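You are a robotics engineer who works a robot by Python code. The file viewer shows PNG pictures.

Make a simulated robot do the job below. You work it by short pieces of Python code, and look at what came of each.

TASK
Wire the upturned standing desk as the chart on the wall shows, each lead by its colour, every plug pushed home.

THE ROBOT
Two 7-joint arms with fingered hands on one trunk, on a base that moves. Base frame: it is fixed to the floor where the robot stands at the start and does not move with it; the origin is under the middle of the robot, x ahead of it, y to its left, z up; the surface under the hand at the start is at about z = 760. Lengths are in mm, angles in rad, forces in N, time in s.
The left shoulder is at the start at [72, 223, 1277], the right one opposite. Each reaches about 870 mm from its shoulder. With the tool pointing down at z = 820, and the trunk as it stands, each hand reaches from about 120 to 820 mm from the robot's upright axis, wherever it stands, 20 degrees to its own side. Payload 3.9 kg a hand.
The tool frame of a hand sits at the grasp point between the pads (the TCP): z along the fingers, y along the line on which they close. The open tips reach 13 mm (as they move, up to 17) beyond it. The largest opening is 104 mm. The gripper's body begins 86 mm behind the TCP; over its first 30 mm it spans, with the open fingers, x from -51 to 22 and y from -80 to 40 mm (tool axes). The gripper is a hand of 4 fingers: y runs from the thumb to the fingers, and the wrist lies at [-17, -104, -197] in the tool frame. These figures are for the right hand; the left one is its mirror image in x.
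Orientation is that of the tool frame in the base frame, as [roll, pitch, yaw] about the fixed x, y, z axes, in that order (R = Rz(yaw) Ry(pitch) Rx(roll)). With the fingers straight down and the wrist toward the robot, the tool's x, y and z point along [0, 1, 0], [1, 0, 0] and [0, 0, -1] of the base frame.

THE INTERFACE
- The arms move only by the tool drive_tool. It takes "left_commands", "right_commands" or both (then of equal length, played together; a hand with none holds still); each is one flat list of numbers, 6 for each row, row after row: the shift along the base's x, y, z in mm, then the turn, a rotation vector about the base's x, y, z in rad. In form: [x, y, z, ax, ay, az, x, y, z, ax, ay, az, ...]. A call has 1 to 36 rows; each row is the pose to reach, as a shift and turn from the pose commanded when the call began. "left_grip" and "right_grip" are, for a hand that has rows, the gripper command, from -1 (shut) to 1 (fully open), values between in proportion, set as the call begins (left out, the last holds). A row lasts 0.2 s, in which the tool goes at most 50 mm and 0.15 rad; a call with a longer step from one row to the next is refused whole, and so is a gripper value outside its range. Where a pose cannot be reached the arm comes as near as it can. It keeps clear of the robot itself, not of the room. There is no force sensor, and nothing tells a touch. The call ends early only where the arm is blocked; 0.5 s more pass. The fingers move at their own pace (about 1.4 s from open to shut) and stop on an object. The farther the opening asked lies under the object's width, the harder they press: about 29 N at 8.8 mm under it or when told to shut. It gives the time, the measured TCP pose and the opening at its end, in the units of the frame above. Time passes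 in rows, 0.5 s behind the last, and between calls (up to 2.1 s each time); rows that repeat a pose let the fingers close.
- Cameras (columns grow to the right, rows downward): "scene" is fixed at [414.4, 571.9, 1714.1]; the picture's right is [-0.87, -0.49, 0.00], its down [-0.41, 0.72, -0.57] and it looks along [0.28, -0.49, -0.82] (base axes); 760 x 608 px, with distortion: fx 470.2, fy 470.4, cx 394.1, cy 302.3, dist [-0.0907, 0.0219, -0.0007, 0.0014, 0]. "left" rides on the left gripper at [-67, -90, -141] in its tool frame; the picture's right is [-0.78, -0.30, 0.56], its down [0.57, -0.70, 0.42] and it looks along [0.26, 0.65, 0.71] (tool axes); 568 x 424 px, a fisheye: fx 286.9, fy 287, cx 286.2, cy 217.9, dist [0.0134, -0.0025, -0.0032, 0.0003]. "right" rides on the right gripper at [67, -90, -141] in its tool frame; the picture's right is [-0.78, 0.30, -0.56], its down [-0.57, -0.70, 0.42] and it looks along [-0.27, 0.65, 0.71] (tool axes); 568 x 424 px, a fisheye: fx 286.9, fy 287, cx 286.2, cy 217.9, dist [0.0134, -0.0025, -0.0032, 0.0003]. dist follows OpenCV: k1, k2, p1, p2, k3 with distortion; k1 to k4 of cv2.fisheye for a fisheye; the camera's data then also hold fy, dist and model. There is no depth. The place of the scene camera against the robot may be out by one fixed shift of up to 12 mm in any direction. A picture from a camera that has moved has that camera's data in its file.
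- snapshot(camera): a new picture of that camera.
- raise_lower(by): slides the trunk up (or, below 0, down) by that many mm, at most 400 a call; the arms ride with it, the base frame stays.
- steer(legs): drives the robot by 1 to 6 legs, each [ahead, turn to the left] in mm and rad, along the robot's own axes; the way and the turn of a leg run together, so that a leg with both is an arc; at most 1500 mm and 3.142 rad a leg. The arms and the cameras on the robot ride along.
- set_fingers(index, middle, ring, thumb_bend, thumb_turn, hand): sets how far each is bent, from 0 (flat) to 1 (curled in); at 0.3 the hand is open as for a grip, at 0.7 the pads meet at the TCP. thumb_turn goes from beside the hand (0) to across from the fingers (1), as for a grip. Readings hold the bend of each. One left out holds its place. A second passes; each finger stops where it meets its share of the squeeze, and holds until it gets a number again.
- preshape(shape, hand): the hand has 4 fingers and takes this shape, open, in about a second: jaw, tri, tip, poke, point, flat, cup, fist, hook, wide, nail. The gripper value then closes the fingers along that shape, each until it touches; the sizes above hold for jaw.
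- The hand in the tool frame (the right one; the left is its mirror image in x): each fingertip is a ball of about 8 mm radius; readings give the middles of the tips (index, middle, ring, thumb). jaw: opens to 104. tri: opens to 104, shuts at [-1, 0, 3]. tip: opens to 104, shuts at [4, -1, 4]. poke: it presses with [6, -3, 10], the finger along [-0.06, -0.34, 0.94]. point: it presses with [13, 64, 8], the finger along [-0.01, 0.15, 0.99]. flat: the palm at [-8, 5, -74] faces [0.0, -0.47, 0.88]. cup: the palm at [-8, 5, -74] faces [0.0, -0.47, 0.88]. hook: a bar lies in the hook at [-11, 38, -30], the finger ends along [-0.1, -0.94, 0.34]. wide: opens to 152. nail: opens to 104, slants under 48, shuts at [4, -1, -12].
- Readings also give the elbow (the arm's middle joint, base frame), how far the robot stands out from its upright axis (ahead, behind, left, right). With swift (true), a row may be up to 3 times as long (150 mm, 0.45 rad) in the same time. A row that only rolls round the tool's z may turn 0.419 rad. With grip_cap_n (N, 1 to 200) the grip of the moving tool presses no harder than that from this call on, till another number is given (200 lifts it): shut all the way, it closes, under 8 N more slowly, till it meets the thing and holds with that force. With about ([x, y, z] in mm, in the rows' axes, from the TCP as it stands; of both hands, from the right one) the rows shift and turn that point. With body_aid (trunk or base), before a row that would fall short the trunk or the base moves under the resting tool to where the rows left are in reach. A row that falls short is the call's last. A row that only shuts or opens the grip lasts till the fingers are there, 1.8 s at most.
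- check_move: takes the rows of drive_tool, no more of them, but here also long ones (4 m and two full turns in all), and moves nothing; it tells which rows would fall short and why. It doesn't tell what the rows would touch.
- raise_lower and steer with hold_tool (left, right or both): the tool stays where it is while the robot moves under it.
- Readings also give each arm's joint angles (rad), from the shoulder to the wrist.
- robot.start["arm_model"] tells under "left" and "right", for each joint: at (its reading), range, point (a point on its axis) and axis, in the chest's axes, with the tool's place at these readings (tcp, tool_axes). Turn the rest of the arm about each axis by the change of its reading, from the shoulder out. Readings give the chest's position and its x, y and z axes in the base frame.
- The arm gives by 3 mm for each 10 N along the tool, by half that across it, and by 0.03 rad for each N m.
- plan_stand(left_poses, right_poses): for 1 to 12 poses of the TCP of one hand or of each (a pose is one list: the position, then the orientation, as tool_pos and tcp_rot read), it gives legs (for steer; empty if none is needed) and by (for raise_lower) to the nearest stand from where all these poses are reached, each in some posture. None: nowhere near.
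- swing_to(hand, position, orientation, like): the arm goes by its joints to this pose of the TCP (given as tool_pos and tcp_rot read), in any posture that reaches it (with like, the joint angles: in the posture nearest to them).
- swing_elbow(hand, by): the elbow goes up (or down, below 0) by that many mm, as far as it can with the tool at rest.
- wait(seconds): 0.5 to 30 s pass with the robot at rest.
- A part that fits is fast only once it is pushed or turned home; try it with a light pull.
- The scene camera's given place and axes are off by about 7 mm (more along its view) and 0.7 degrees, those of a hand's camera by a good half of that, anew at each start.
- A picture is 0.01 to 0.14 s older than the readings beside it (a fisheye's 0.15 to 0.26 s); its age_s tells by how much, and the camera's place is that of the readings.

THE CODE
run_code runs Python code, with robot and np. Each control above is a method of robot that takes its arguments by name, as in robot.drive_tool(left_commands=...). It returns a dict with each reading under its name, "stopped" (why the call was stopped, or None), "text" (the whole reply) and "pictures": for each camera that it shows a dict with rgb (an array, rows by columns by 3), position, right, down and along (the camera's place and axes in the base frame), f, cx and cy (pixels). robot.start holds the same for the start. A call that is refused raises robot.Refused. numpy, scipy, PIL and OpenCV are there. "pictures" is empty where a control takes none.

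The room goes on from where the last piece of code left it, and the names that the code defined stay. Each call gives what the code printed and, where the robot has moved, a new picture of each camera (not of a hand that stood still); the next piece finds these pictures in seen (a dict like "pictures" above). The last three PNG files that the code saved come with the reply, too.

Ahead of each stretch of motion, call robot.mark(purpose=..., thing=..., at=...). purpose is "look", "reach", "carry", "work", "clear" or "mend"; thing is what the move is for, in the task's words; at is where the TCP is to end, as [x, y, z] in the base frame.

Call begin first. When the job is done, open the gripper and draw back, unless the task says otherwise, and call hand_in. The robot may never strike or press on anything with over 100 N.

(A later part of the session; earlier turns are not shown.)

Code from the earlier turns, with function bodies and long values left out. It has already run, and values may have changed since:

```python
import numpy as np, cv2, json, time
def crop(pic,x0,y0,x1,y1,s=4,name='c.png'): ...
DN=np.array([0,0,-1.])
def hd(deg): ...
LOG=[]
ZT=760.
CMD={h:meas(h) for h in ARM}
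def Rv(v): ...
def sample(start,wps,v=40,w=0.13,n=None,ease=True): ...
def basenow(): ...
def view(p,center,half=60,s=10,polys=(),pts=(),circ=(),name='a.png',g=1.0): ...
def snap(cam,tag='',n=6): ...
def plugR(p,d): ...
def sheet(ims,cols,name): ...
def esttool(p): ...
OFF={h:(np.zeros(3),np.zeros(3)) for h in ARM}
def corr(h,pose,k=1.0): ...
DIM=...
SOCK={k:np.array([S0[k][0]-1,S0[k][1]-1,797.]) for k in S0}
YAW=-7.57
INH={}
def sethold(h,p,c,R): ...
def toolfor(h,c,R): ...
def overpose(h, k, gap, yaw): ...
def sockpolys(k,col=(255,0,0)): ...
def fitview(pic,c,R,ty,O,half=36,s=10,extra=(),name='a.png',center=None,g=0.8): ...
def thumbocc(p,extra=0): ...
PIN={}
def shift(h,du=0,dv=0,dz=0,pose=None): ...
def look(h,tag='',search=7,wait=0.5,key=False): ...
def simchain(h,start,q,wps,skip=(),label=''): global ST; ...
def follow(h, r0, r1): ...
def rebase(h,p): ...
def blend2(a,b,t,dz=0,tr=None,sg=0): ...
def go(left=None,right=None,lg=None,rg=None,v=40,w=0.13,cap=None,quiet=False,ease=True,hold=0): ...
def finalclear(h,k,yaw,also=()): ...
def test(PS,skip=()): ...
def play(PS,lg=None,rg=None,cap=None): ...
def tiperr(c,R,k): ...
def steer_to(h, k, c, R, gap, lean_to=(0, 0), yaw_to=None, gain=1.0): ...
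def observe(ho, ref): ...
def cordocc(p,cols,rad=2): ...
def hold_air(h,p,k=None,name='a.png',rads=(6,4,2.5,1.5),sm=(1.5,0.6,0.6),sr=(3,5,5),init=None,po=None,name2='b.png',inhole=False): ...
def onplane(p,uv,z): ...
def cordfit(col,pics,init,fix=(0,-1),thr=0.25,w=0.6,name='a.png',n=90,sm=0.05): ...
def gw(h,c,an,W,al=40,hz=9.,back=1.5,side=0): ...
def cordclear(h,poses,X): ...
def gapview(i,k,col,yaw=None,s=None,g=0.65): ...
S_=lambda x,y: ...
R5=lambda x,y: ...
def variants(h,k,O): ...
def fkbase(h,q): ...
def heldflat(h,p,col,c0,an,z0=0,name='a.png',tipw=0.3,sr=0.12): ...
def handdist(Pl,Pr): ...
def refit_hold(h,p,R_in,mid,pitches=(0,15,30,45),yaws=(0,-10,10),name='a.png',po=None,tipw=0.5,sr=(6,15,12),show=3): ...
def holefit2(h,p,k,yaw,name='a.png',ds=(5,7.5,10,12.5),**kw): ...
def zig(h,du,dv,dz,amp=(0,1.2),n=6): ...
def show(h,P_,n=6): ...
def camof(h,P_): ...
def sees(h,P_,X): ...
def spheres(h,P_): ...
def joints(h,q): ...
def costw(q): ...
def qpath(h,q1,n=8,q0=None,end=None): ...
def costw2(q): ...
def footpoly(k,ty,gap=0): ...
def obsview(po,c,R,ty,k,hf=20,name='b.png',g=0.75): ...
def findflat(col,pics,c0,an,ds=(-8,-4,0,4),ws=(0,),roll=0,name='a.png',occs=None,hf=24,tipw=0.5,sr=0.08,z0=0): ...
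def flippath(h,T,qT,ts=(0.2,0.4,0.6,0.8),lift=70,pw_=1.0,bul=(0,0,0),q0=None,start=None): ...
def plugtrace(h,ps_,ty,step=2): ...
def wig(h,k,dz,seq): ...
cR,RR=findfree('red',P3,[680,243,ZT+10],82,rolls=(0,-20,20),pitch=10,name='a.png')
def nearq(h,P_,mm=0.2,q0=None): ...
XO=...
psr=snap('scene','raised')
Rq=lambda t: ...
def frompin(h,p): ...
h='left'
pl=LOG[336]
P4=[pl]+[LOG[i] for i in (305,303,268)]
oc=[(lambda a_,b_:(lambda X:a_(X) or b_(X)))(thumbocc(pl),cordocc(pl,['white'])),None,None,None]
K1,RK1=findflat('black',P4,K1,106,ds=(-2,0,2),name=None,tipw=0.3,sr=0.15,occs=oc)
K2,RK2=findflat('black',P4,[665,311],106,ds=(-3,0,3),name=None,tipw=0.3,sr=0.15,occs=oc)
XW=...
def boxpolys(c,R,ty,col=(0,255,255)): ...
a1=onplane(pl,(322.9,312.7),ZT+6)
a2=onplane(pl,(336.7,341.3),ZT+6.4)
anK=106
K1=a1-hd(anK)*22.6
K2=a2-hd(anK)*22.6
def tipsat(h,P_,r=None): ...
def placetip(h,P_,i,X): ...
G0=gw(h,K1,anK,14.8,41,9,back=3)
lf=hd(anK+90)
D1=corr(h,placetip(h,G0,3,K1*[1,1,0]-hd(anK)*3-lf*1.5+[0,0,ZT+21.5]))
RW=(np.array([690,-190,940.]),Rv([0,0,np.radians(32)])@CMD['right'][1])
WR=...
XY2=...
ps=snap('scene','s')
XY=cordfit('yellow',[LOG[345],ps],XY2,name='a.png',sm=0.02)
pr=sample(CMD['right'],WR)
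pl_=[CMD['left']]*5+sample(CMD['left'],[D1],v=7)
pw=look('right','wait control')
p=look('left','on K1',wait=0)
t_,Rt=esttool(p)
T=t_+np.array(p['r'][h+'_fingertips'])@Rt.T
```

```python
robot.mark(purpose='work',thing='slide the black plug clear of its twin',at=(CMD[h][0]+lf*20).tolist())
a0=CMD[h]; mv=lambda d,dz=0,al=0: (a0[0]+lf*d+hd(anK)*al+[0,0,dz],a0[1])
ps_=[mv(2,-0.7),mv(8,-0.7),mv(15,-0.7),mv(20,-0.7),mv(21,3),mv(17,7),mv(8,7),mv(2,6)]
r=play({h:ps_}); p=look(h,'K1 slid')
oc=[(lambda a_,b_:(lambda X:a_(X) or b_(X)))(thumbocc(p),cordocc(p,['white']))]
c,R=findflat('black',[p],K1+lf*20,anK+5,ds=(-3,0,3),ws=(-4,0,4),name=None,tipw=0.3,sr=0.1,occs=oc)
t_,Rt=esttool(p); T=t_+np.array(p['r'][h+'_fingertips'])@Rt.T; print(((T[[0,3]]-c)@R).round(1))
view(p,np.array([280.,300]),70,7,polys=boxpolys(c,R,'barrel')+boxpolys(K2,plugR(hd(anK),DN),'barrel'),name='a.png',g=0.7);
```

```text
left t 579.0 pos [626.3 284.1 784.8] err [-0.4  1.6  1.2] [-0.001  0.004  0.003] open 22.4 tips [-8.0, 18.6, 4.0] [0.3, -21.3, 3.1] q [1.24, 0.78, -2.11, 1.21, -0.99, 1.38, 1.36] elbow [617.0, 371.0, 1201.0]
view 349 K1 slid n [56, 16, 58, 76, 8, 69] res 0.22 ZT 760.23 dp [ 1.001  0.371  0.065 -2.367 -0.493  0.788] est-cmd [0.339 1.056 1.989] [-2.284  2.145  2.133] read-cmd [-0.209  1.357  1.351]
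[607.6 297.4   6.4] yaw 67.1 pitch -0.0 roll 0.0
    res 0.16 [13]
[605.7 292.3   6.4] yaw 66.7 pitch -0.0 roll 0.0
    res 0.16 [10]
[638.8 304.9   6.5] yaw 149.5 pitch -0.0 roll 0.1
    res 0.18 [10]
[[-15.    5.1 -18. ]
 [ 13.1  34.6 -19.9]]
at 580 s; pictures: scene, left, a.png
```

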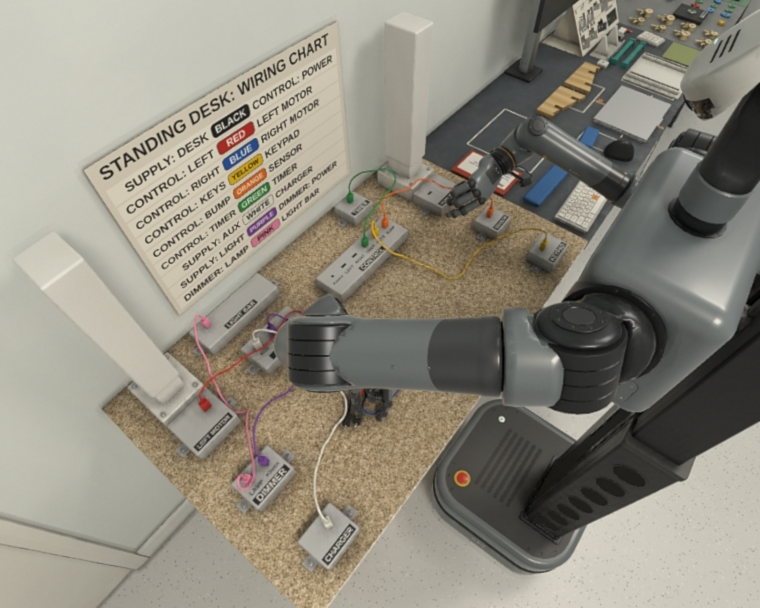

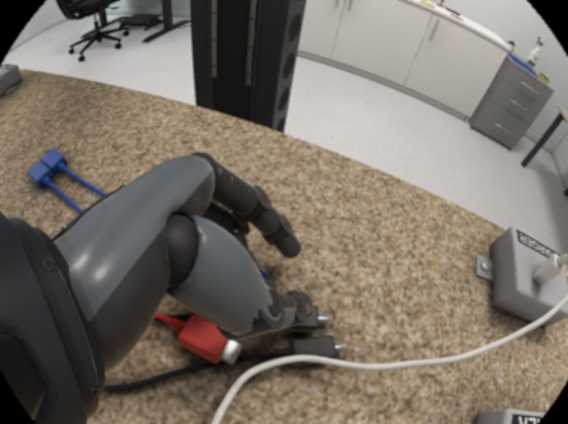

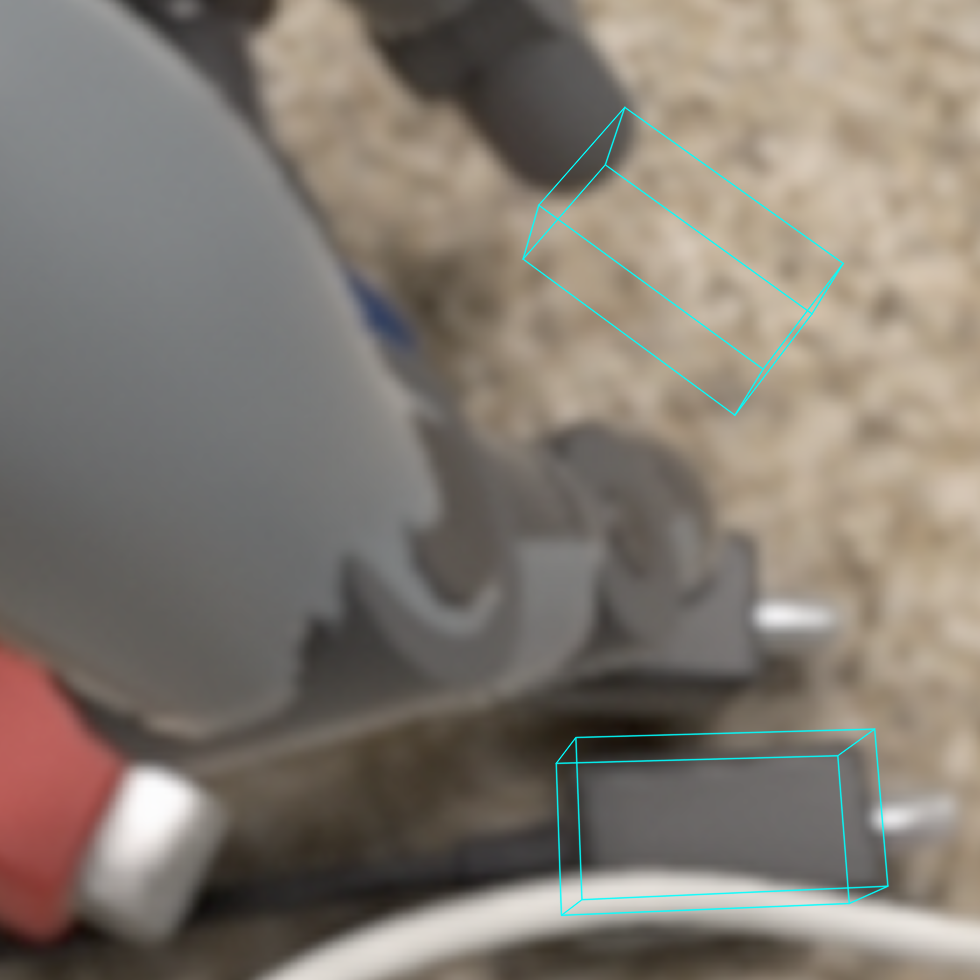

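```python
a1=onplane(p,(210+838/7-0.43,230+620/7-0.43),ZT+6.4); K1=a1-hd(anK)*22.6; K1[2]=ZT+6.5; print(K1)
t_,Rt=esttool(p); T=t_+np.array(p['r'][h+'_fingertips'])@Rt.T
want=K1*[1,1,0]-hd(anK)*2-lf*1.0+[0,0,ZT+12.9+7.0]
a0=(CMD[h][0]+want-T[3],CMD[h][1]); print((a0[0]-CMD[h][0]).round(1),a0[0][2])
robot.mark(purpose='mend',thing='slide the black plug clear of its twin',at=(a0[0]+lf*22).tolist())
r=play({h:[mv(0,4),mv(0,0),mv(1,0),mv(7,0),mv(15,0),mv(22,0)]}); p=look(h,'K1 slid2')
t_,Rt=esttool(p); T=t_+np.array(p['r'][h+'_fingertips'])@Rt.T; print(((T[[0,3]]-K1)@plugR(hd(anK),DN)).round(1))
view(p,np.array([280.,300]),70,7,polys=boxpolys(K1,plugR(hd(anK),DN),'barrel')+boxpolys(K2,plugR(hd(anK),DN),'barrel'),name='a.png',g=0.7);
```

```text
[646.978 298.989 766.727]
[ 3.9  1.3 -6.5] 777.1798386689577
left t 581.2 pos [609.  278.9 779.5] err [-0.5  1.1  2.3] [0.    0.003 0.   ] open 22.2 tips [-8.0, 18.6, 4.0] [0.9, -19.0, 3.8] q [1.25, 0.78, -2.14, 1.26, -0.98, 1.33, 1.39] elbow [619.0, 371.0, 1201.0]
view 350 K1 slid2 n [54, 14, 72, 51, 66, 7] res 0.22 ZT 760.23 dp [ 1.45   0.283 -0.077 -2.452 -0.433  0.374] est-cmd [0.73  0.509 2.472] [-1.98   2.218  1.946] read-cmd [-0.557  1.01   2.52 ]
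[[ -6.  -61.3 -12. ]
 [ -2.  -21.4 -14.5]]
at 582 s; pictures: scene, left, a.png
```

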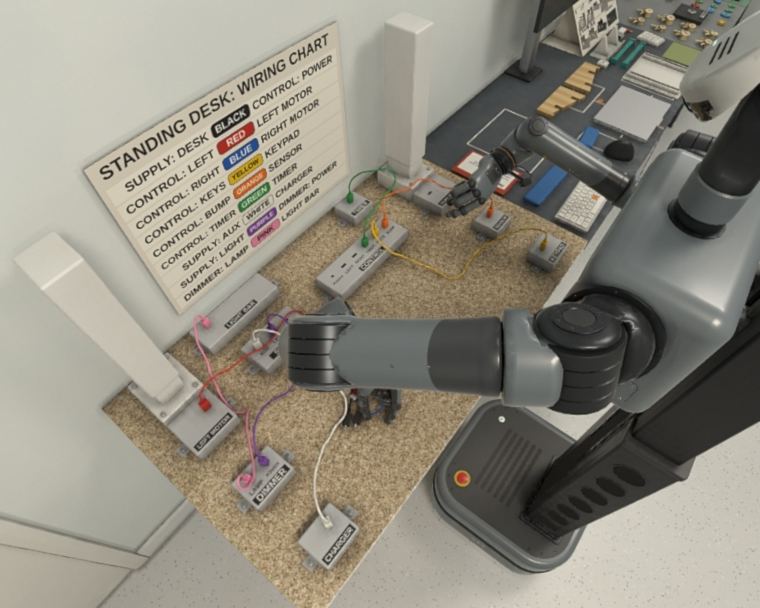

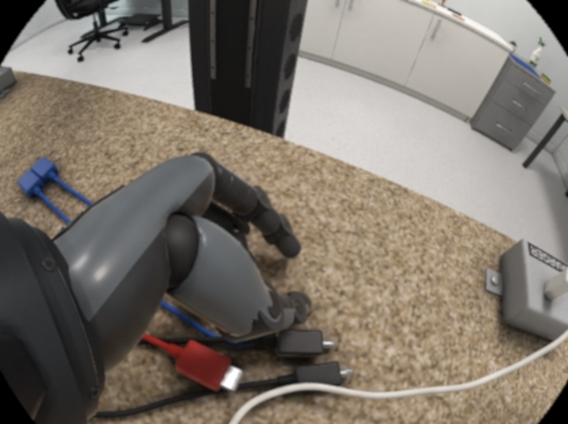

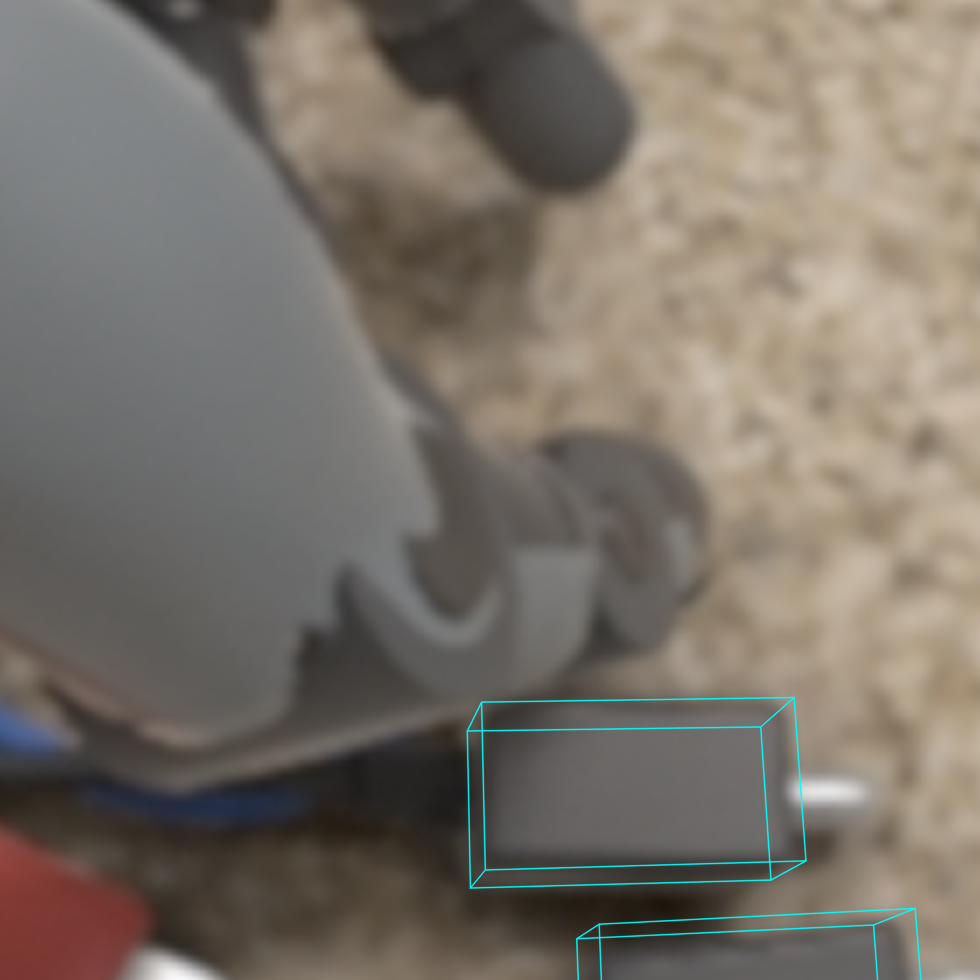

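```python
oc=[(lambda a_,b_:(lambda X:a_(X) or b_(X)))(thumbocc(p),cordocc(p,['white','blue']))]
c,R=findflat('black',[p],K1,anK,ds=(-1,1),name=None,tipw=0.3,sr=0.1,occs=oc)
if np.linalg.norm((c-K1)[:2])<3: K1=c.copy()
want=K1*[1,1,0]-hd(anK)*7-lf*11.5+[0,0,ZT+17.0]
a0=(CMD[h][0]+want-T[3],CMD[h][1]); print((a0[0]-CMD[h][0]).round(1),a0[0][2]); cordclear(h,[a0],XW)
r=play({h:[mv(28,9),mv(12,11),mv(1,9),mv(0,3),mv(0,0),mv(4,-0.5),mv(10,-1.5),mv(17,-2.5),mv(22,-3)]}); p=look(h,'K1 slid3')
t_,Rt=esttool(p); T=t_+np.array(p['r'][h+'_fingertips'])@Rt.T; print(((T[[0,3]]-K1)@plugR(hd(anK),DN)).round(1))
view(p,np.array([280.,300]),70,7,polys=boxpolys(K1,plugR(hd(anK),DN),'barrel')+boxpolys(K2,plugR(hd(anK),DN),'barrel'),name='a.png',g=0.7);
```

```text
[645.6 303.    7.1] yaw 107.3 pitch -0.1 roll -5.9
    res 0.35 [52]
[695.5 224.1   6.5] yaw 120.2 pitch -0.0 roll -0.0
    res 0.73 [11]
[33.   4.2 -4. ] 773.209361853688
 cord clearance [('thumbIP', (8, 0)), ('thumb', (9, 0)), ('thumbbase', (34, 0)), ('palm2', (40, 0)), ('palm', (42, 0))]
left t 583.9 pos [622.6 279.3 769.9] err [ 1.3  3.3 -0.3] [0.    0.003 0.   ] open 23.8 tips [-8.0, 18.6, 4.0] [-0.7, -21.0, 3.1] q [1.22, 0.74, -2.13, 1.18, -0.97, 1.36, 1.36] elbow [621.0, 361.0, 1192.0]
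view 351 K1 slid3 n [49, 15, 77, 52, 67, 12] res 0.21 ZT 760.24 dp [ 0.489 -0.898  0.627 -1.944  0.677  0.644] est-cmd [0.865 0.973 1.54 ] [-2.024  2.144  1.783] read-cmd [ 1.431  3.224 -0.309]
[[-10.6 -50.2  -4.1]
 [ -6.6 -10.2  -6.6]]
at 584 s; pictures: scene, left, a.png
```

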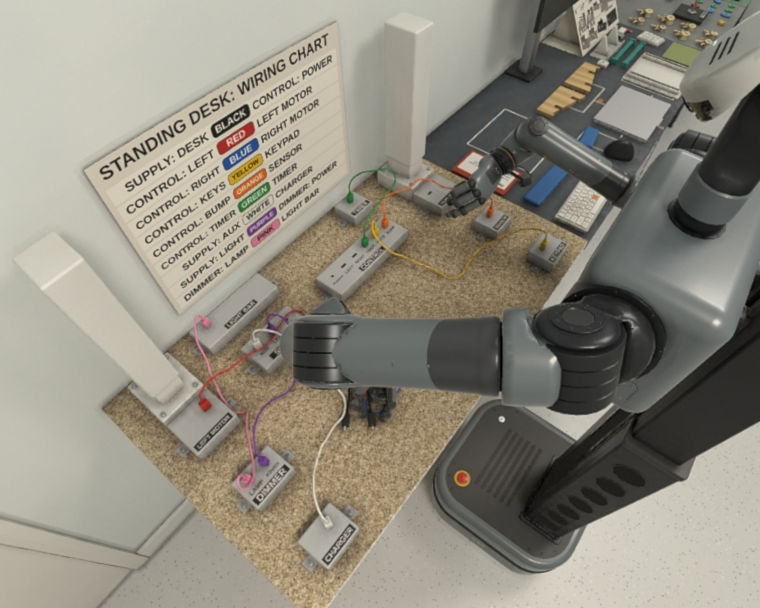

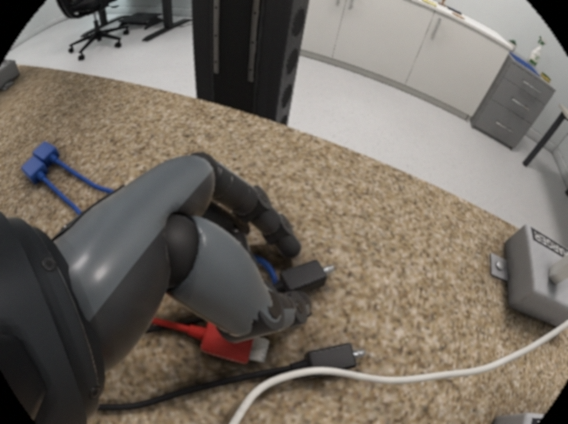

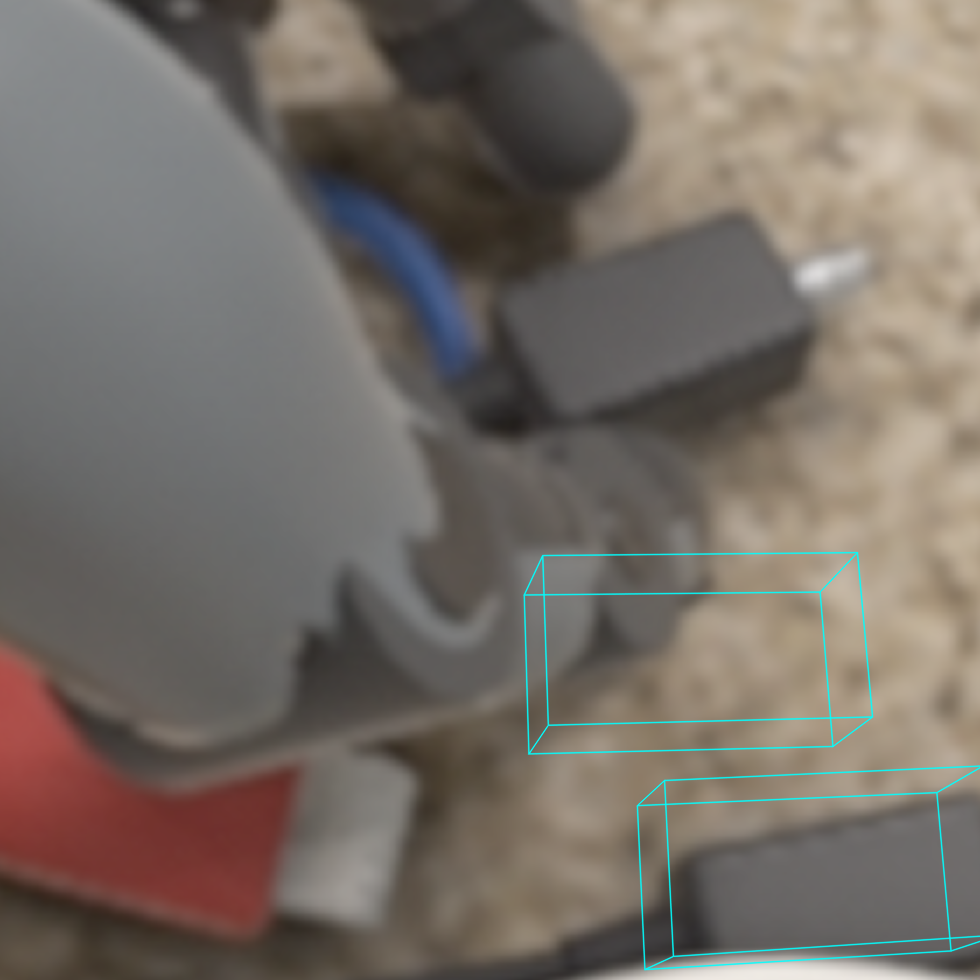

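```python
a1=onplane(p,(210+872/7-0.43,230+262/7-0.43),ZT+6.4); 
oc=[(lambda a_,b_:(lambda X:a_(X) or b_(X)))(thumbocc(p),cordocc(p,['white','blue']))]
K1,RK1=findflat('black',[p],a1-hd(126)*22.6,126,ds=(-2,0,2),name=None,tipw=0.3,sr=0.1,occs=oc); anK1=np.degrees(np.arctan2(RK1[1,0],RK1[0,0]))
print(((T[[0,3]]-K1)@RK1).round(1))
view(p,np.array([280.,300]),70,7,polys=boxpolys(K1,RK1,'barrel'),name='b.png',g=0.7)
G=corr(h,gw(h,K1,anK1,14.8,41,9.5,back=3.5)); print(((tipsat(h,G)-K1)@RK1).round(1))
ps_=sample(CMD[h],[blend2(CMD[h],G,0.5,2.5),G],v=6,w=0.1); cordclear(h,ps_,XW); ok=test({h:ps_})
```

```text
[619.4 288.6   7.6] yaw 127.9 pitch -0.8 roll -9.5
    res 0.16 [46]
[619.4 288.6   7.6] yaw 127.8 pitch -0.5 roll -9.4
    res 0.15 [44]
[619.3 288.7   7.5] yaw 127.9 pitch -0.7 roll -9.4
    res 0.19 [45]
[[  0.1 -21.7  -6.6]
 [-11.1  16.8  -2.5]]
[[ -5.5 -21.7  -2.8]
 [-46.6  12.2 -26.9]
 [-64.   19.7 -19.3]
 [ -1.5  18.2   1.2]]
 cord clearance [('thumbIP', (14, 5)), ('palm2', (26, 5)), ('palm', (27, 5)), ('flange', (28, 5)), ('thumb', (29, 3))]
left
 clear: [('ringPIP', (0.5, 'desk', 5)), ('idxDIP', (8.5, 'desk', 5)), ('midPIP', (10.7, 'desk', 5)), ('thumbIP', (20.6, 'desk', 5)), ('idxPIP', (21.4, 'desk', 5))]
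 ik: maxerr 0.0 0.000 minmargin 0.51 qend [ 0.989  0.878 -1.793  1.105 -1.015  1.417  1.53 ] elbow [ 585.  411. 1158.]
  6 rows; every row is in reach
at 584 s; pictures: scene, b.png
```

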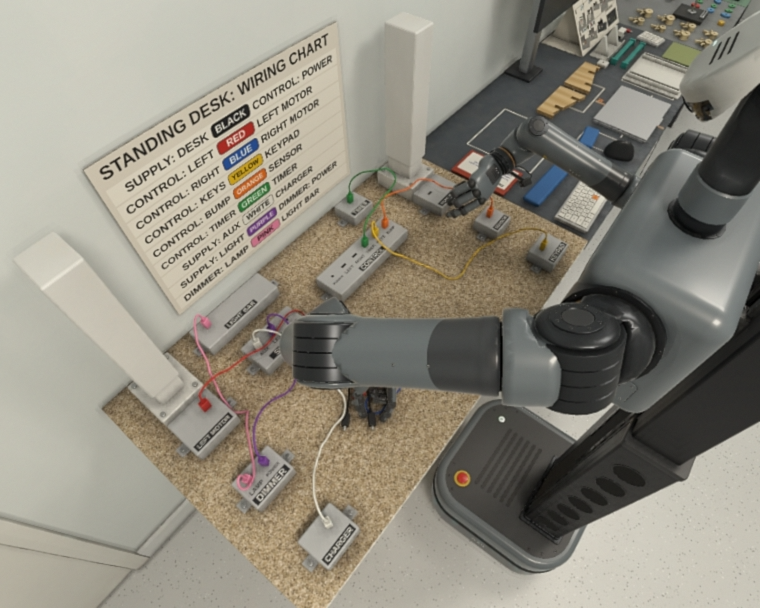

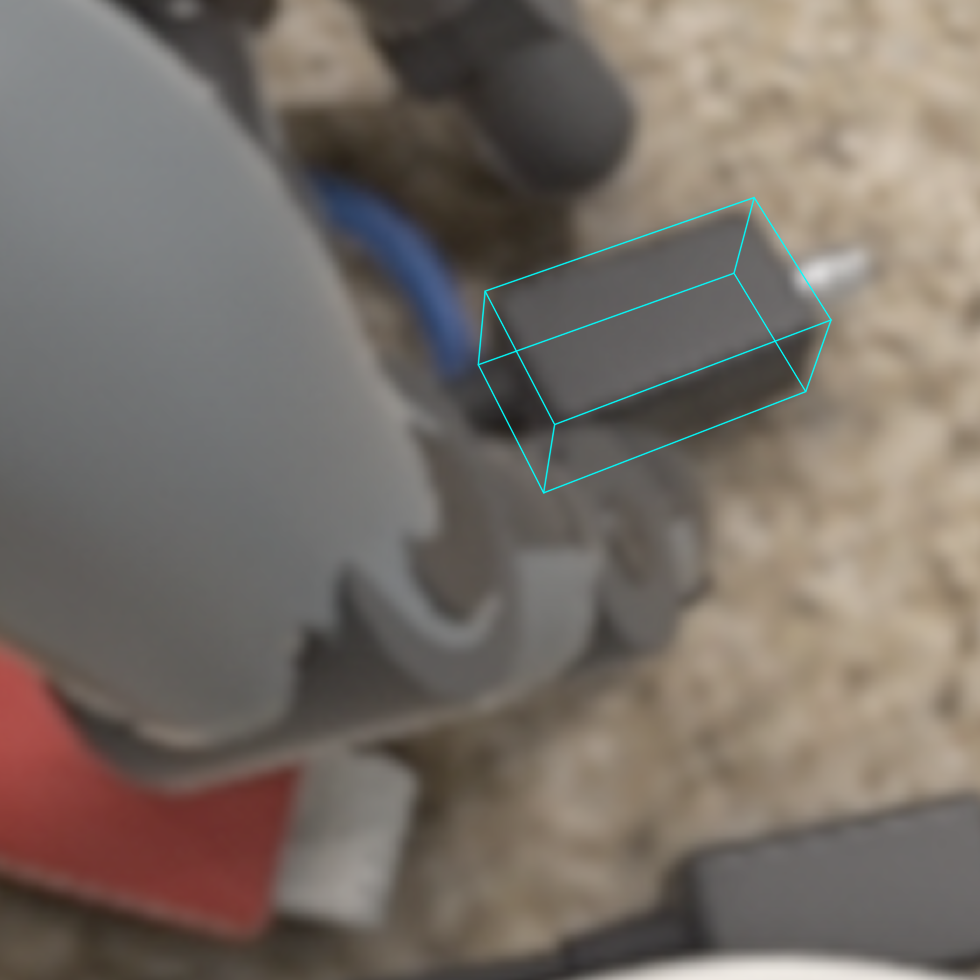

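```python
robot.mark(purpose='reach',thing='black plug',at=G[0].tolist())
G=(G[0]+[0,0,0.5]-hd(anK1+90)*0.7,G[1]); ps_=sample(CMD[h],[blend2(CMD[h],G,0.5,2.5),G],v=7,w=0.12)
r=play({h:ps_}); r=go(left=[G],lg=-1,cap=16,hold=1); p=look(h,'closed K1')
c,R=heldflat(h,p,'black',K1,anK1)
```

```text
left t 585.7 pos [623.2 282.  770.7] err [-1.2  1.2  2. ] [ 0.     0.007 -0.003] open 23.8 tips [-8.0, 18.6, 4.0] [-0.7, -21.0, 3.1] q [1.14, 0.85, -2.07, 1.12, -0.8, 1.33, 1.46] elbow [601.0, 394.0, 1182.0]
left t 587.3 pos [623.5 282.1 770.5] err [-0.9  1.3  1.8] [ 0.001  0.005 -0.004] open 11.7 tips [-8.2, 10.4, 4.0] [0.6, -16.4, 3.3] q [1.14, 0.85, -2.07, 1.12, -0.8, 1.33, 1.46] elbow [601.0, 394.0, 1182.0]
view 352 closed K1 n [37, 84, 110, 43, 11, 28] res 0.24 ZT 760.24 dp [ 0.883  0.346 -0.371 -1.218  0.314  1.211] est-cmd [0.054 0.853 2.475] [ 0.353  6.24  -2.154] read-cmd [-0.801  0.872  2.047]
[620.3 288.2   7.7] yaw 129.9 pitch -3.6 roll -3.3
0.2587560538421809 [51]
in hand [-3.196 -2.07   7.434] tips in plug frame [ -1.565 -13.055  -4.408] [-2.579 15.04  -2.002]
pinch in plug frame [-2.072  0.992 -3.205]
Traceback (most recent call last):
  File "code424", line 4, in <module>
    c,R=heldflat(h,p,'black',K1,anK1)
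        ~~~~~~~~^^^^^^^^^^^^^^^^^^^^^
  File "code329", line 12, in heldflat
    sethold(h,p,c,R); PIN[h]=dict(col=col); rebase(h,p); fitview(p,c,R,ty,inf['O'][0][1],40,7,name=name,g=0.8); return c,R
                                                         ~~~~~~~^^^^^^^^^^^^^^^^^^^^^^^^^^^^^^^^^^^^^^^^^^^^^^
  File "code31", line 91, in fitview
    a,geo=view(pic,ce,half,s,polys=boxpolys(c,R,DIM[ty],pic=pic)+tippolys(pic,c,R,ty)+list(extra),name=None,g=g); b=view(pic,ce,half,s,name=None,g=g)[0]; drawedges(b,geo,O)
                                   ~~~~~~~~^^^^^^^^^^^^^^^^^^^^^
TypeError: boxpolys() got an unexpected keyword argument 'pic'
at 588 s; pictures: scene, left
```

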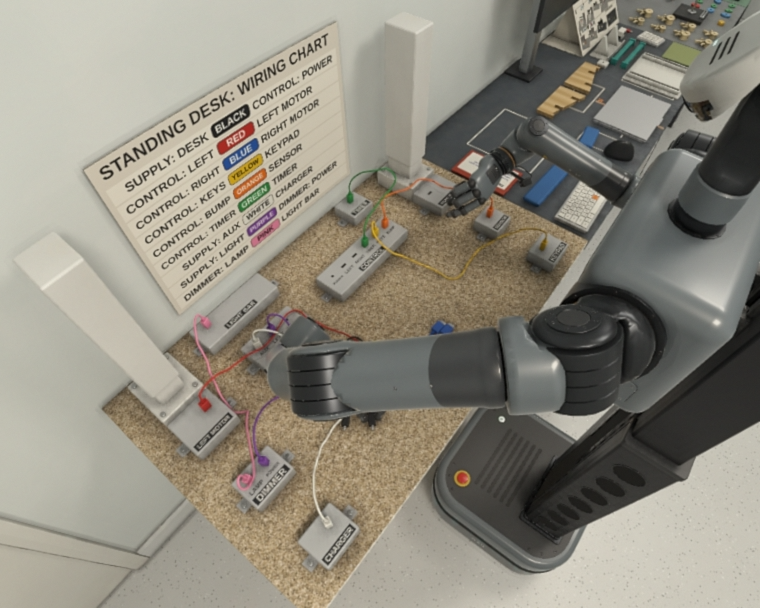

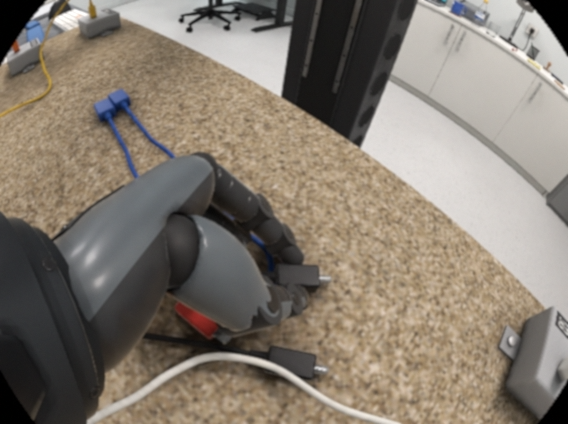

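```python
def boxpolys(c,R,dims,col=(0,255,255),pic=None):
    w=(DIM[dims] if isinstance(dims,str) else np.array(dims))/2; out=[]
    vis=lambda ax,sg: True if pic is None else (pic['position']-(c+R[:,ax]*sg*w[ax]))@(R[:,ax]*sg)>0
    for ax in range(3):
        o1,o2=[i for i in range(3) if i!=ax]
        for s1 in (-1,1):
            for s2 in (-1,1):
                if vis(o1,s1) or vis(o2,s2):
                    e=np.zeros(3); e[o1]=s1*w[o1]; e[o2]=s2*w[o2]; d=np.zeros(3); d[ax]=w[ax]
                    out.append((np.array([c+R@(e-d),c+R@(e+d)]),col))
    return out
c,R=heldflat(h,p,'black',K1,anK1)
def bothocc(*fs): return lambda X: any(f(X) for f in fs)
P2=[LOG[351],LOG[352]]
K2,RK2=findflat('black',P2,[666,318],113,ds=(-3,0,3),ws=(-3,0),name='b.png',tipw=0.3,sr=0.1,occs=[bothocc(thumbocc(q),cordocc(q,['white'])) for q in P2])
for uv in [((303,371),(290,379)),]: pass
po=observe('right',pw); ps=snap('scene','s')
XW=cordfit('white',[LOG[351],LOG[352],po,ps],np.array([[600,470,ZT+90],[652,413,ZT+55],[672,360,ZT+28],[676,325,ZT+17],[676,300,ZT+17],[692,278,ZT+22],[735,262,ZT+39],[790,256,ZT+58],[840,250,ZT+80],[890,252,ZT+105],[915,265,ZT+100],[920,275,ZT+64]]),fix=(-1,),name=None,sm=0.03)
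print(((XW[10:50:3]-K2)@RK2).round().tolist())
crop(po,150,70,290,250,s=5,name='c.png')
```

```text
[620.3 288.2   7.7] yaw 129.9 pitch -3.6 roll -3.3
0.2587560538421809 [51]
in hand [-3.196 -2.07   7.434] tips in plug frame [ -1.565 -13.055  -4.408] [-2.579 15.04  -2.002]
pinch in plug frame [-2.072  0.992 -3.205]
[666.8 316.6   7.4] yaw 114.3 pitch -0.4 roll -6.0
    res 0.14 [21, 23]
[670.3 315.9   9. ] yaw 102.3 pitch -3.5 roll -17.8
    res 0.41 [32, 29]
[667.2 315.8   7.9] yaw 113.8 pitch 2.6 roll -5.9
    res 0.17 [9, 23]
length 666
[[557.0, 522.0, 67.0], [660.0, 418.0, 59.0], [681.0, 331.0, 88.0], [686.0, 305.0, 103.0], [688.0, 308.0, 125.0], [696.0, 303.0, 155.0], [715.0, 292.0, 126.0], [742.0, 275.0, 81.0], [813.0, 264.0, 94.0], [878.0, 269.0, 128.0], [886.0, 270.0, 124.0], [911.0, 269.0, 78.0]]
[[67.0, 38.0, -56.0], [32.0, 32.0, -68.0], [7.0, 28.0, -79.0], [-10.0, 25.0, -87.0], [-17.0, 23.0, -92.0], [-19.0, 23.0, -95.0], [-18.0, 25.0, -100.0], [-17.0, 27.0, -111.0], [-18.0, 30.0, -125.0], [-21.0, 33.0, -139.0], [-25.0, 36.0, -145.0], [-31.0, 40.0, -139.0], [-38.0, 44.0, -126.0], [-46.0, 48.0, -108.0]]
at 588 s; pictures: a.png, b.png, c.png
```

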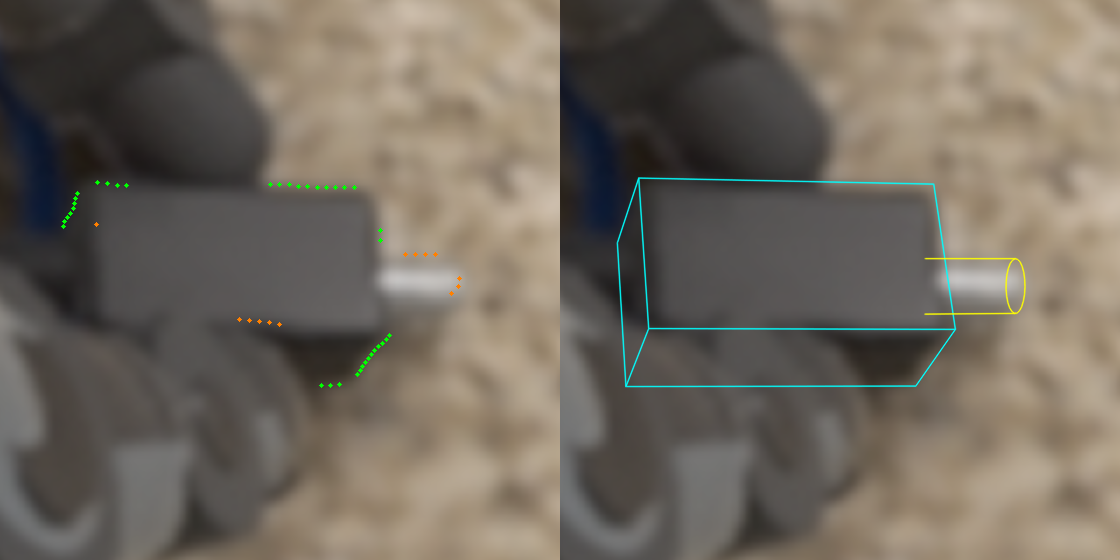

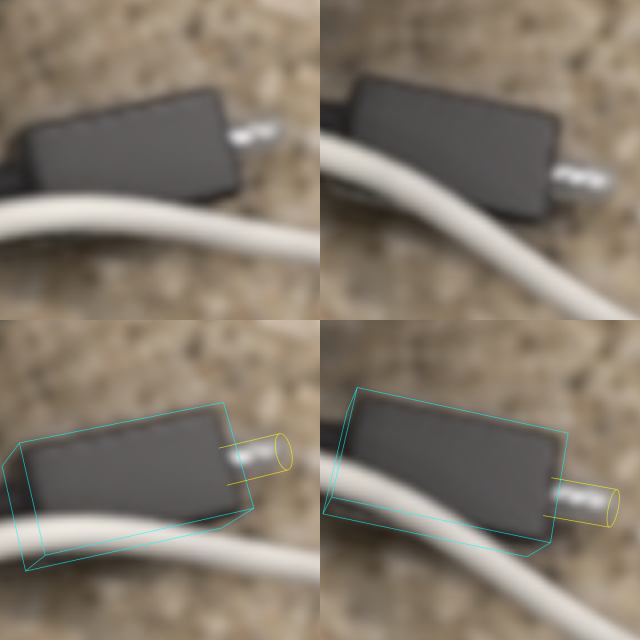

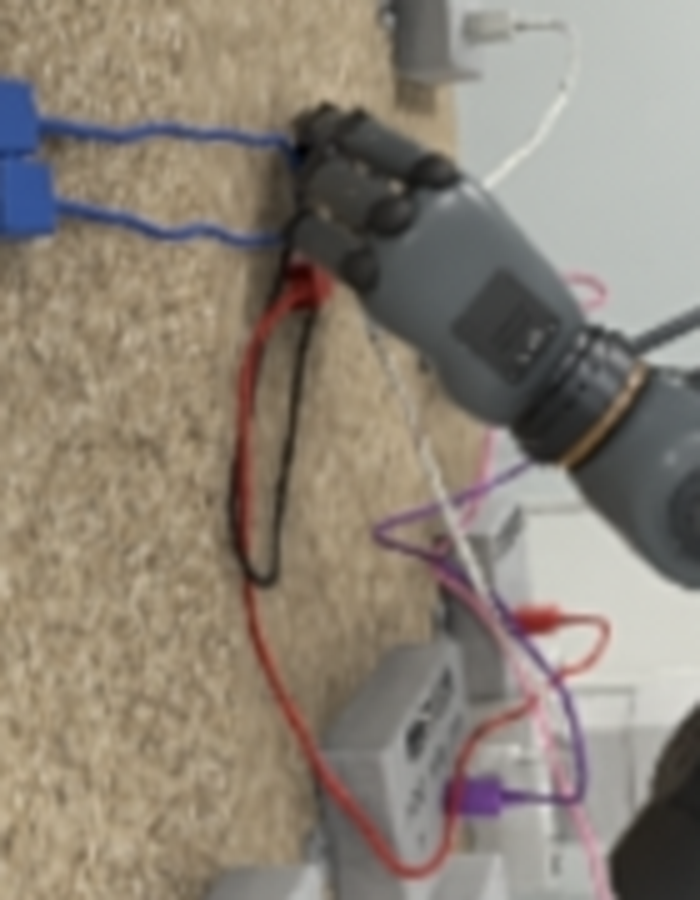

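```python
k='c_power'; b=basenow(); a0=CMD[h]; c0_,R0_=c.copy(),R.copy()
def plugpose(h,X,an,pitch):
    # plug centre X (height over the desk), nose heading an, nose down by pitch
    R_=plugR(hd(an),DN); R_=Rv(np.radians(pitch)*np.cross([0,0,1.],hd(an)))@R_
    P_=toolfor(h,np.array([X[0],X[1],ZT+X[2]]),R_); return (P_[0]-OFF[h][0],P_[1])
O=corr(h,overpose(h,k,10,YAW)); Pre=shift(h,-6,0,1,O); finalclear(h,k,YAW)
W=[(a0[0]+[-3,-3,22],a0[1]),plugpose(h,(590,235,40),145,5),plugpose(h,(578,155,48),168,15),plugpose(h,(630,75,62),182,35),plugpose(h,(740,42,85),180,62),plugpose(h,(835,38,82),174,85),Pre]
ps_=sample(a0,W); ok=test({h:ps_}); plugtrace(h,ps_,'barrel',3); print(min(handdist(x,CMD['right']) for x in ps_))
XW=np.array([[600,470,90],[652,413,55],[672,360,28],[676,325,17],[676,300,17],[692,278,22],[735,262,39],[790,256,58],[840,250,80],[890,252,105],[915,265,100],[920,275,64]])+[0,0,ZT]
XW=np.concatenate([np.linspace(XW[i],XW[i+1],6) for i in range(len(XW)-1)]); cordclear(h,ps_,XW)
```

```text
left c_power -7.57 [('thumbIP|control', 20.2), ('idxDIP|control', 20.2), ('idxPIP|control', 35.9), ('thumbbase|control', 43.6)] cam [716. 229.] 57 | ik [(1.07, [0.55, 0.67, -1.1, 1.44, 0.25, -0.1, -0.22])]
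left
 clear: [('ringPIP', (22.0, 'desk', 0)), ('idxDIP', (29.9, 'desk', 0)), ('midPIP', (32.2, 'desk', 0)), ('thumbIP', (37.5, 'control', 18)), ('idxPIP', (42.9, 'desk', 0))]
 ik: maxerr 0.0 0.000 minmargin 0.35 qend [ 1.166  0.812 -1.782  1.287 -1.755 -0.249  2.432] elbow [ 613.  379. 1191.]
  19 rows; every row is in reach
[600. 297.  24.] axis [-0.66  0.75 -0.07] d [ 0.09 -0.01 -1.  ] box 24
[566. 220.  37.] axis [-0.87  0.47 -0.14] d [ 0.13 -0.06 -0.99] box 37
[565. 144.  41.] axis [-0.94  0.16 -0.31] d [ 0.31 -0.05 -0.95] box 41
[617.  73.  47.] axis [-0.81 -0.02 -0.59] d [ 0.59  0.02 -0.81] box 47
[710.  46.  59.] axis [-0.54 -0.   -0.84] d [ 0.84  0.   -0.54] box 59
[803.  39.  58.] axis [-0.2   0.01 -0.98] d [ 0.98 -0.07 -0.2 ] box 35
[882.  33.  44.] axis [ 0.01 -0.   -1.  ] d [ 0.99 -0.13  0.01] box 8
171.65808029395396
 cord clearance [('thumbIP', (34, 0)), ('thumb', (40, 0)), ('palm', (46, 0)), ('palm2', (46, 0)), ('flange', (49, 0))]
at 588 s; pictures: scene
```

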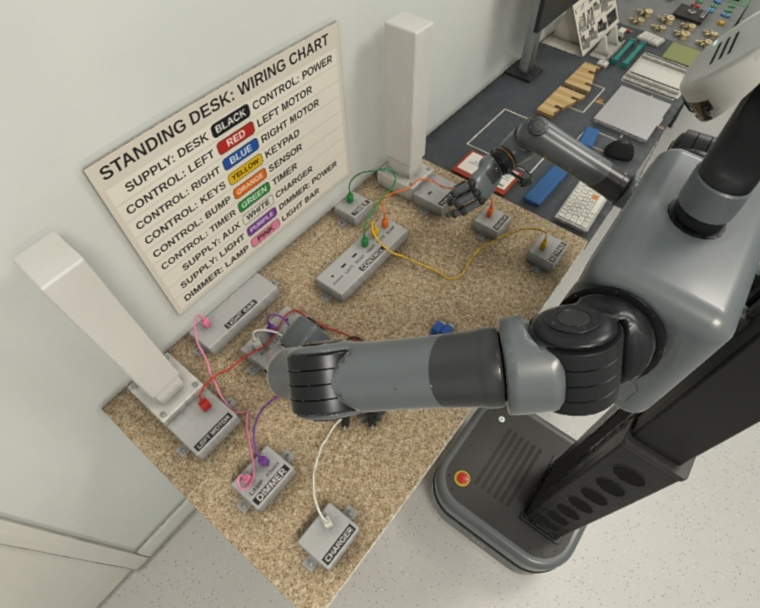

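```python
Pre=shift(h,-6,0,3,O); ps_=sample(a0,W[:-1]+[Pre])
robot.mark(purpose='carry',thing='black plug to CONTROL: POWER',at=Pre[0].tolist())
r0=p['r']; r=play({h:ps_}); p=look(h,'pre power'); po=observe('right',pw)
INH[h]=follow(h,r0,p['r']); rebase(h,p)
c,R=refit_hold(h,p,PIN[h]['R'],PIN[h]['mid'],pitches=(-15,0,15),po=po,show=1)
print(tiperr(c,R,k)); fitview(po,c,R,'barrel',[],20,12,name='b.png',g=0.7); crop(po,150,70,330,300,s=4,name='c.png')
```

```text
left t 592.1 pos [880.2  33.2 837.6] err [1.  1.  0.3] [-0.004 -0.001 -0.005] open 10.7 tips [-8.2, 10.4, 4.0] [-0.5, -14.4, 3.3] q [1.25, 0.79, -1.92, 1.28, -1.66, -0.32, 2.44] elbow [623.0, 370.0, 1208.0]
view 355 pre power n [95, 105, 131, 70, 98, 65, 6, 6] res 0.15 ZT 760.24 dp [-0.105 -0.444  0.808  0.138  0.277 -1.261] est-cmd [-0.363  1.307  1.584] [-2.305  1.23  -5.183] read-cmd [0.88  1.086 0.211]
pinch in plug frame [-2.072  0.992 -3.205]
0 -10 turn [-1.7 -3.3 -1.6] pinch [-3.2  1.5 -5.1] res 0.11 [51, 12]
-15 -10 turn [-2.  -3.5 -1.8] pinch [-3.2  1.5 -5. ] res 0.11 [51, 12]
0 0 turn [-1.6 -3.1 -1.4] pinch [-3.2  1.5 -5.1] res 0.12 [51, 12]
-15 0 turn [-1.7 -3.3 -1.6] pinch [-3.2  1.5 -5.1] res 0.12 [51, 12]
-15 10 turn [-0.6 -1.9 -0.7] pinch [-3.1  1.5 -5.3] res 0.15 [54, 14]
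(array([-3.136, -1.961, 11.23 ]), array([ 3.572, -2.176]), np.float64(2.395677063933383))
at 593 s; pictures: scene, left, a.png, b.png, c.png
```

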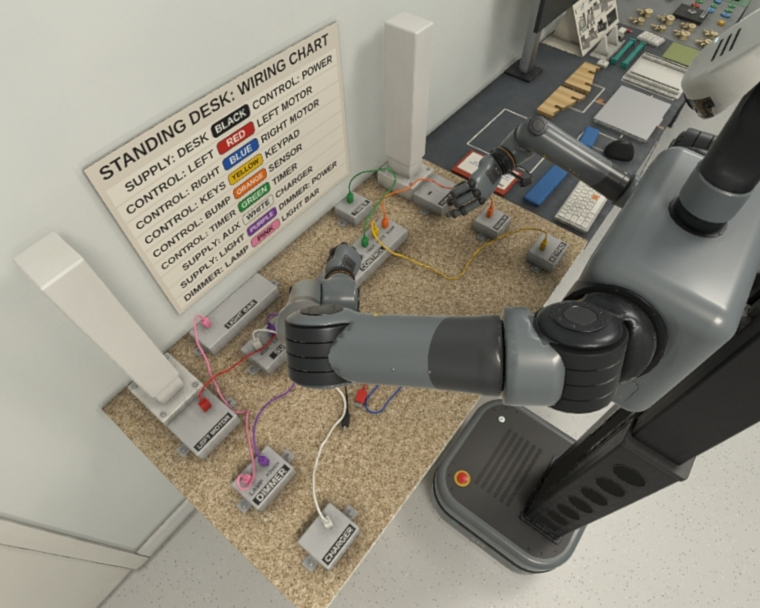

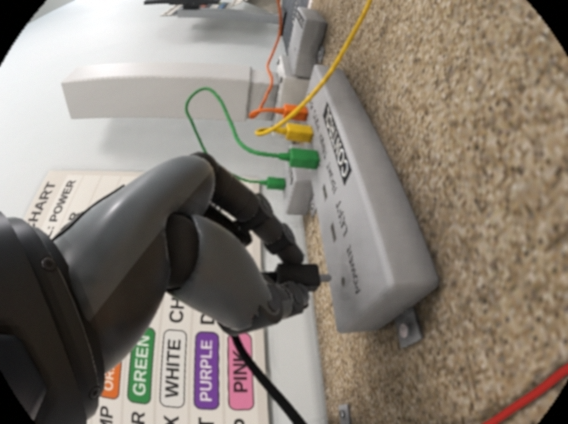

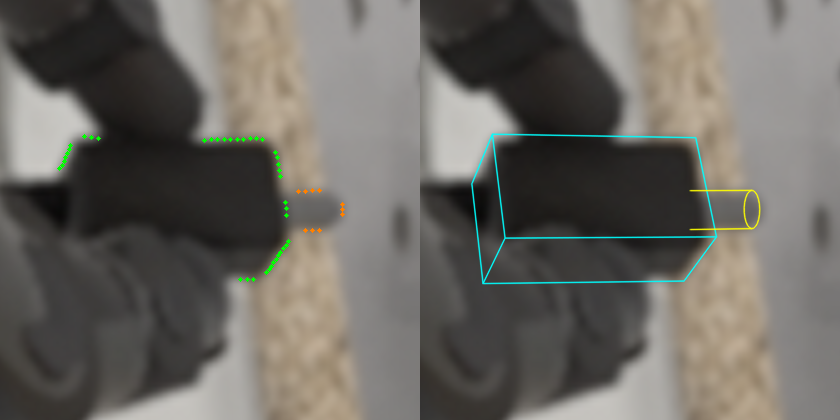

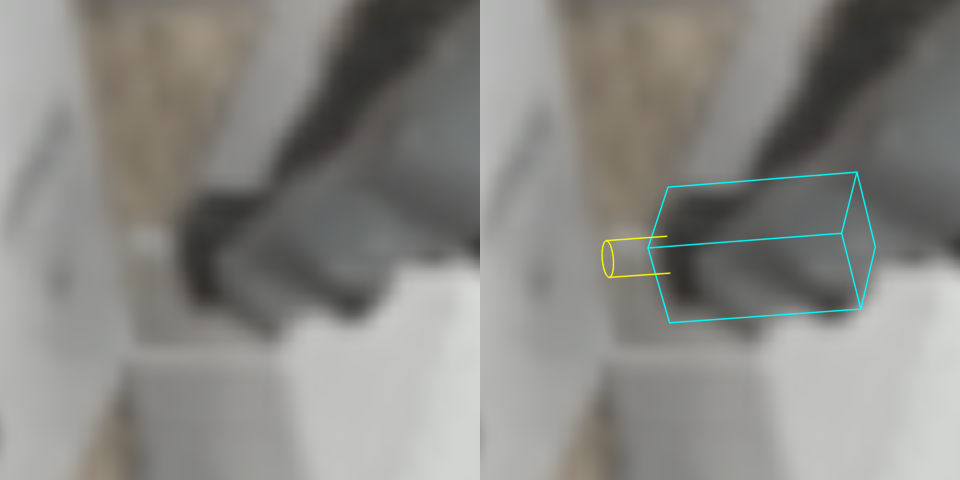

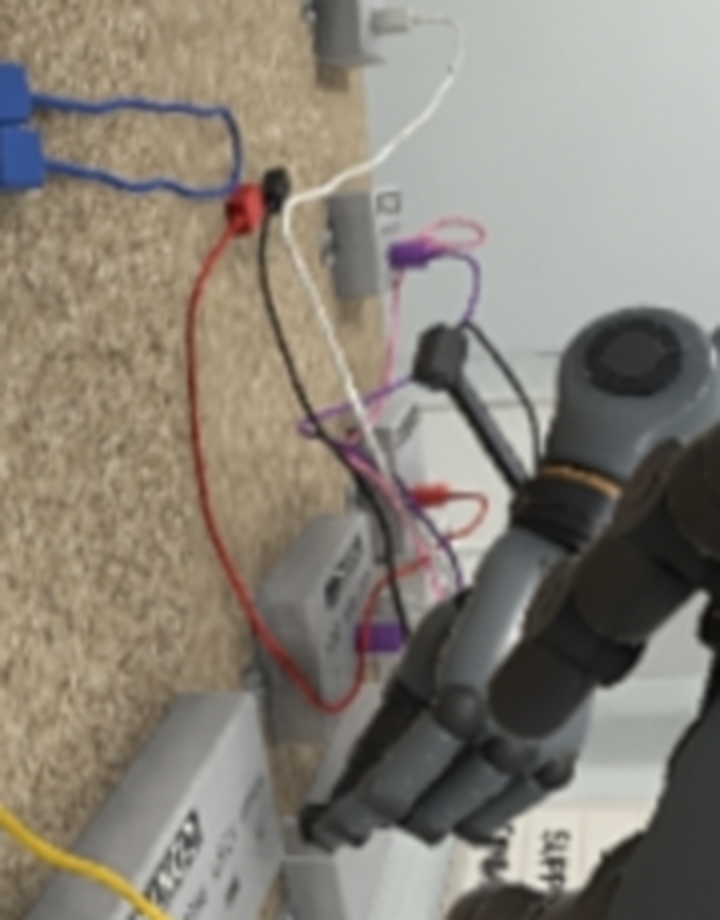

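```python
c1,R1=hold_air(h,p,k,name=None); 
sethold(h,p,c,R); rebase(h,p); c,R=hold_air(h,p,k,po=po,init=(c,R),name=None)
im,_=view(p,SOCK[k],14,16,polys=sockpolys(k),name=None,g=0.8); im0,_=view(p,SOCK[k],14,16,name=None,g=0.8); im2,_=view(po,SOCK[k],14,16,polys=sockpolys(k),name=None,g=0.8); sheet([im0,im,im2],3,'b.png')
T=steer_to(h,k,c,R,2.5,lean_to=(0.5,0))
ps_=sample(CMD[h],[T],v=6,w=0.06)
r0=p['r']; r=play({h:ps_}); p=look(h,'over power'); po=observe('right',pw)
INH[h]=follow(h,r0,p['r']); rebase(h,p); c,R=hold_air(h,p,k,po=po)
```

```text
own res 0.17 [55] turn in hand [0.9 1.1 1. ] slip [-0.25 -0.16 -1.02] sd tip [0.15 0.29 0.56] sd rot [1.5 1.1 0.7]
    tip-socket: u -6.03 v -0.43 up 11.63 gap under body 20.63 lean u -0.8 v 0.3 deg yaw-desk -0.3
in hand [-2.879 -0.622  9.524] tips in plug frame [ -2.468 -11.407  -6.64 ] [-3.962 14.345 -3.571]
pinch in plug frame [-3.215  1.469 -5.106]
 own res 0.15 [54] turn in hand [1.6 4.1 2.6] slip [ 0.49  0.04 -0.25] sd tip [0.17 0.3  0.55] sd rot [1.5 1.1 0.7]
    tip-socket: u -4.81 v -1.03 up 11.22 gap under body 20.22 lean u -0.6 v 0.3 deg yaw-desk 0.7
 two res 0.15 [54, 14] turn in hand [1.8 4.7 3. ] slip [ 0.46  0.23 -0.62] sd tip [0.09 0.16 0.28] sd rot [1.4 0.9 0.6]
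    tip-socket: u -4.71 v -1.06 up 11.12 gap under body 20.12 lean u -1.2 v 0.7 deg yaw-desk 0.6
left t 593.9 pos [884.6  34.1 828.8] err [1.5 1.  0.3] [-0.001  0.007 -0.005] open 10.8 tips [-8.2, 10.4, 4.0] [-0.5, -14.4, 3.3] q [1.22, 0.77, -1.92, 1.23, -1.68, -0.36, 2.44] elbow [620.0, 363.0, 1198.0]
view 357 over power n [89, 97, 102, 64, 92, 61, 6, 6] res 0.14 ZT 760.24 dp [-0.251  0.574  0.09   1.892 -0.389 -0.259] est-cmd [-0.022  1.124  0.932] [ 0.945  5.594 -4.283] read-cmd [1.167 0.763 0.392]
pinch in plug frame [-2.752  1.697 -5.73 ]
 own res 0.09 [49] turn in hand [-1.5 -3.2 -1. ] slip [-0.42  0.12  0.07] sd tip [0.13 0.34 0.61] sd rot [1.6 1.4 0.9]
    tip-socket: u 1.62 v -0.46 up 1.80 gap under body 10.80 lean u 3.4 v -0.8 deg yaw-desk 2.1
 two res 0.12 [48, 10] turn in hand [-1.  -2.6 -0.7] slip [-0.37  0.15 -0.08] sd tip [0.11 0.2  0.33] sd rot [1.4 1.1 0.7]
    tip-socket: u 1.52 v -0.41 up 1.78 gap under body 10.78 lean u 2.9 v -0.5 deg yaw-desk 1.6
at 595 s; pictures: scene, left, b.png, a.png
```

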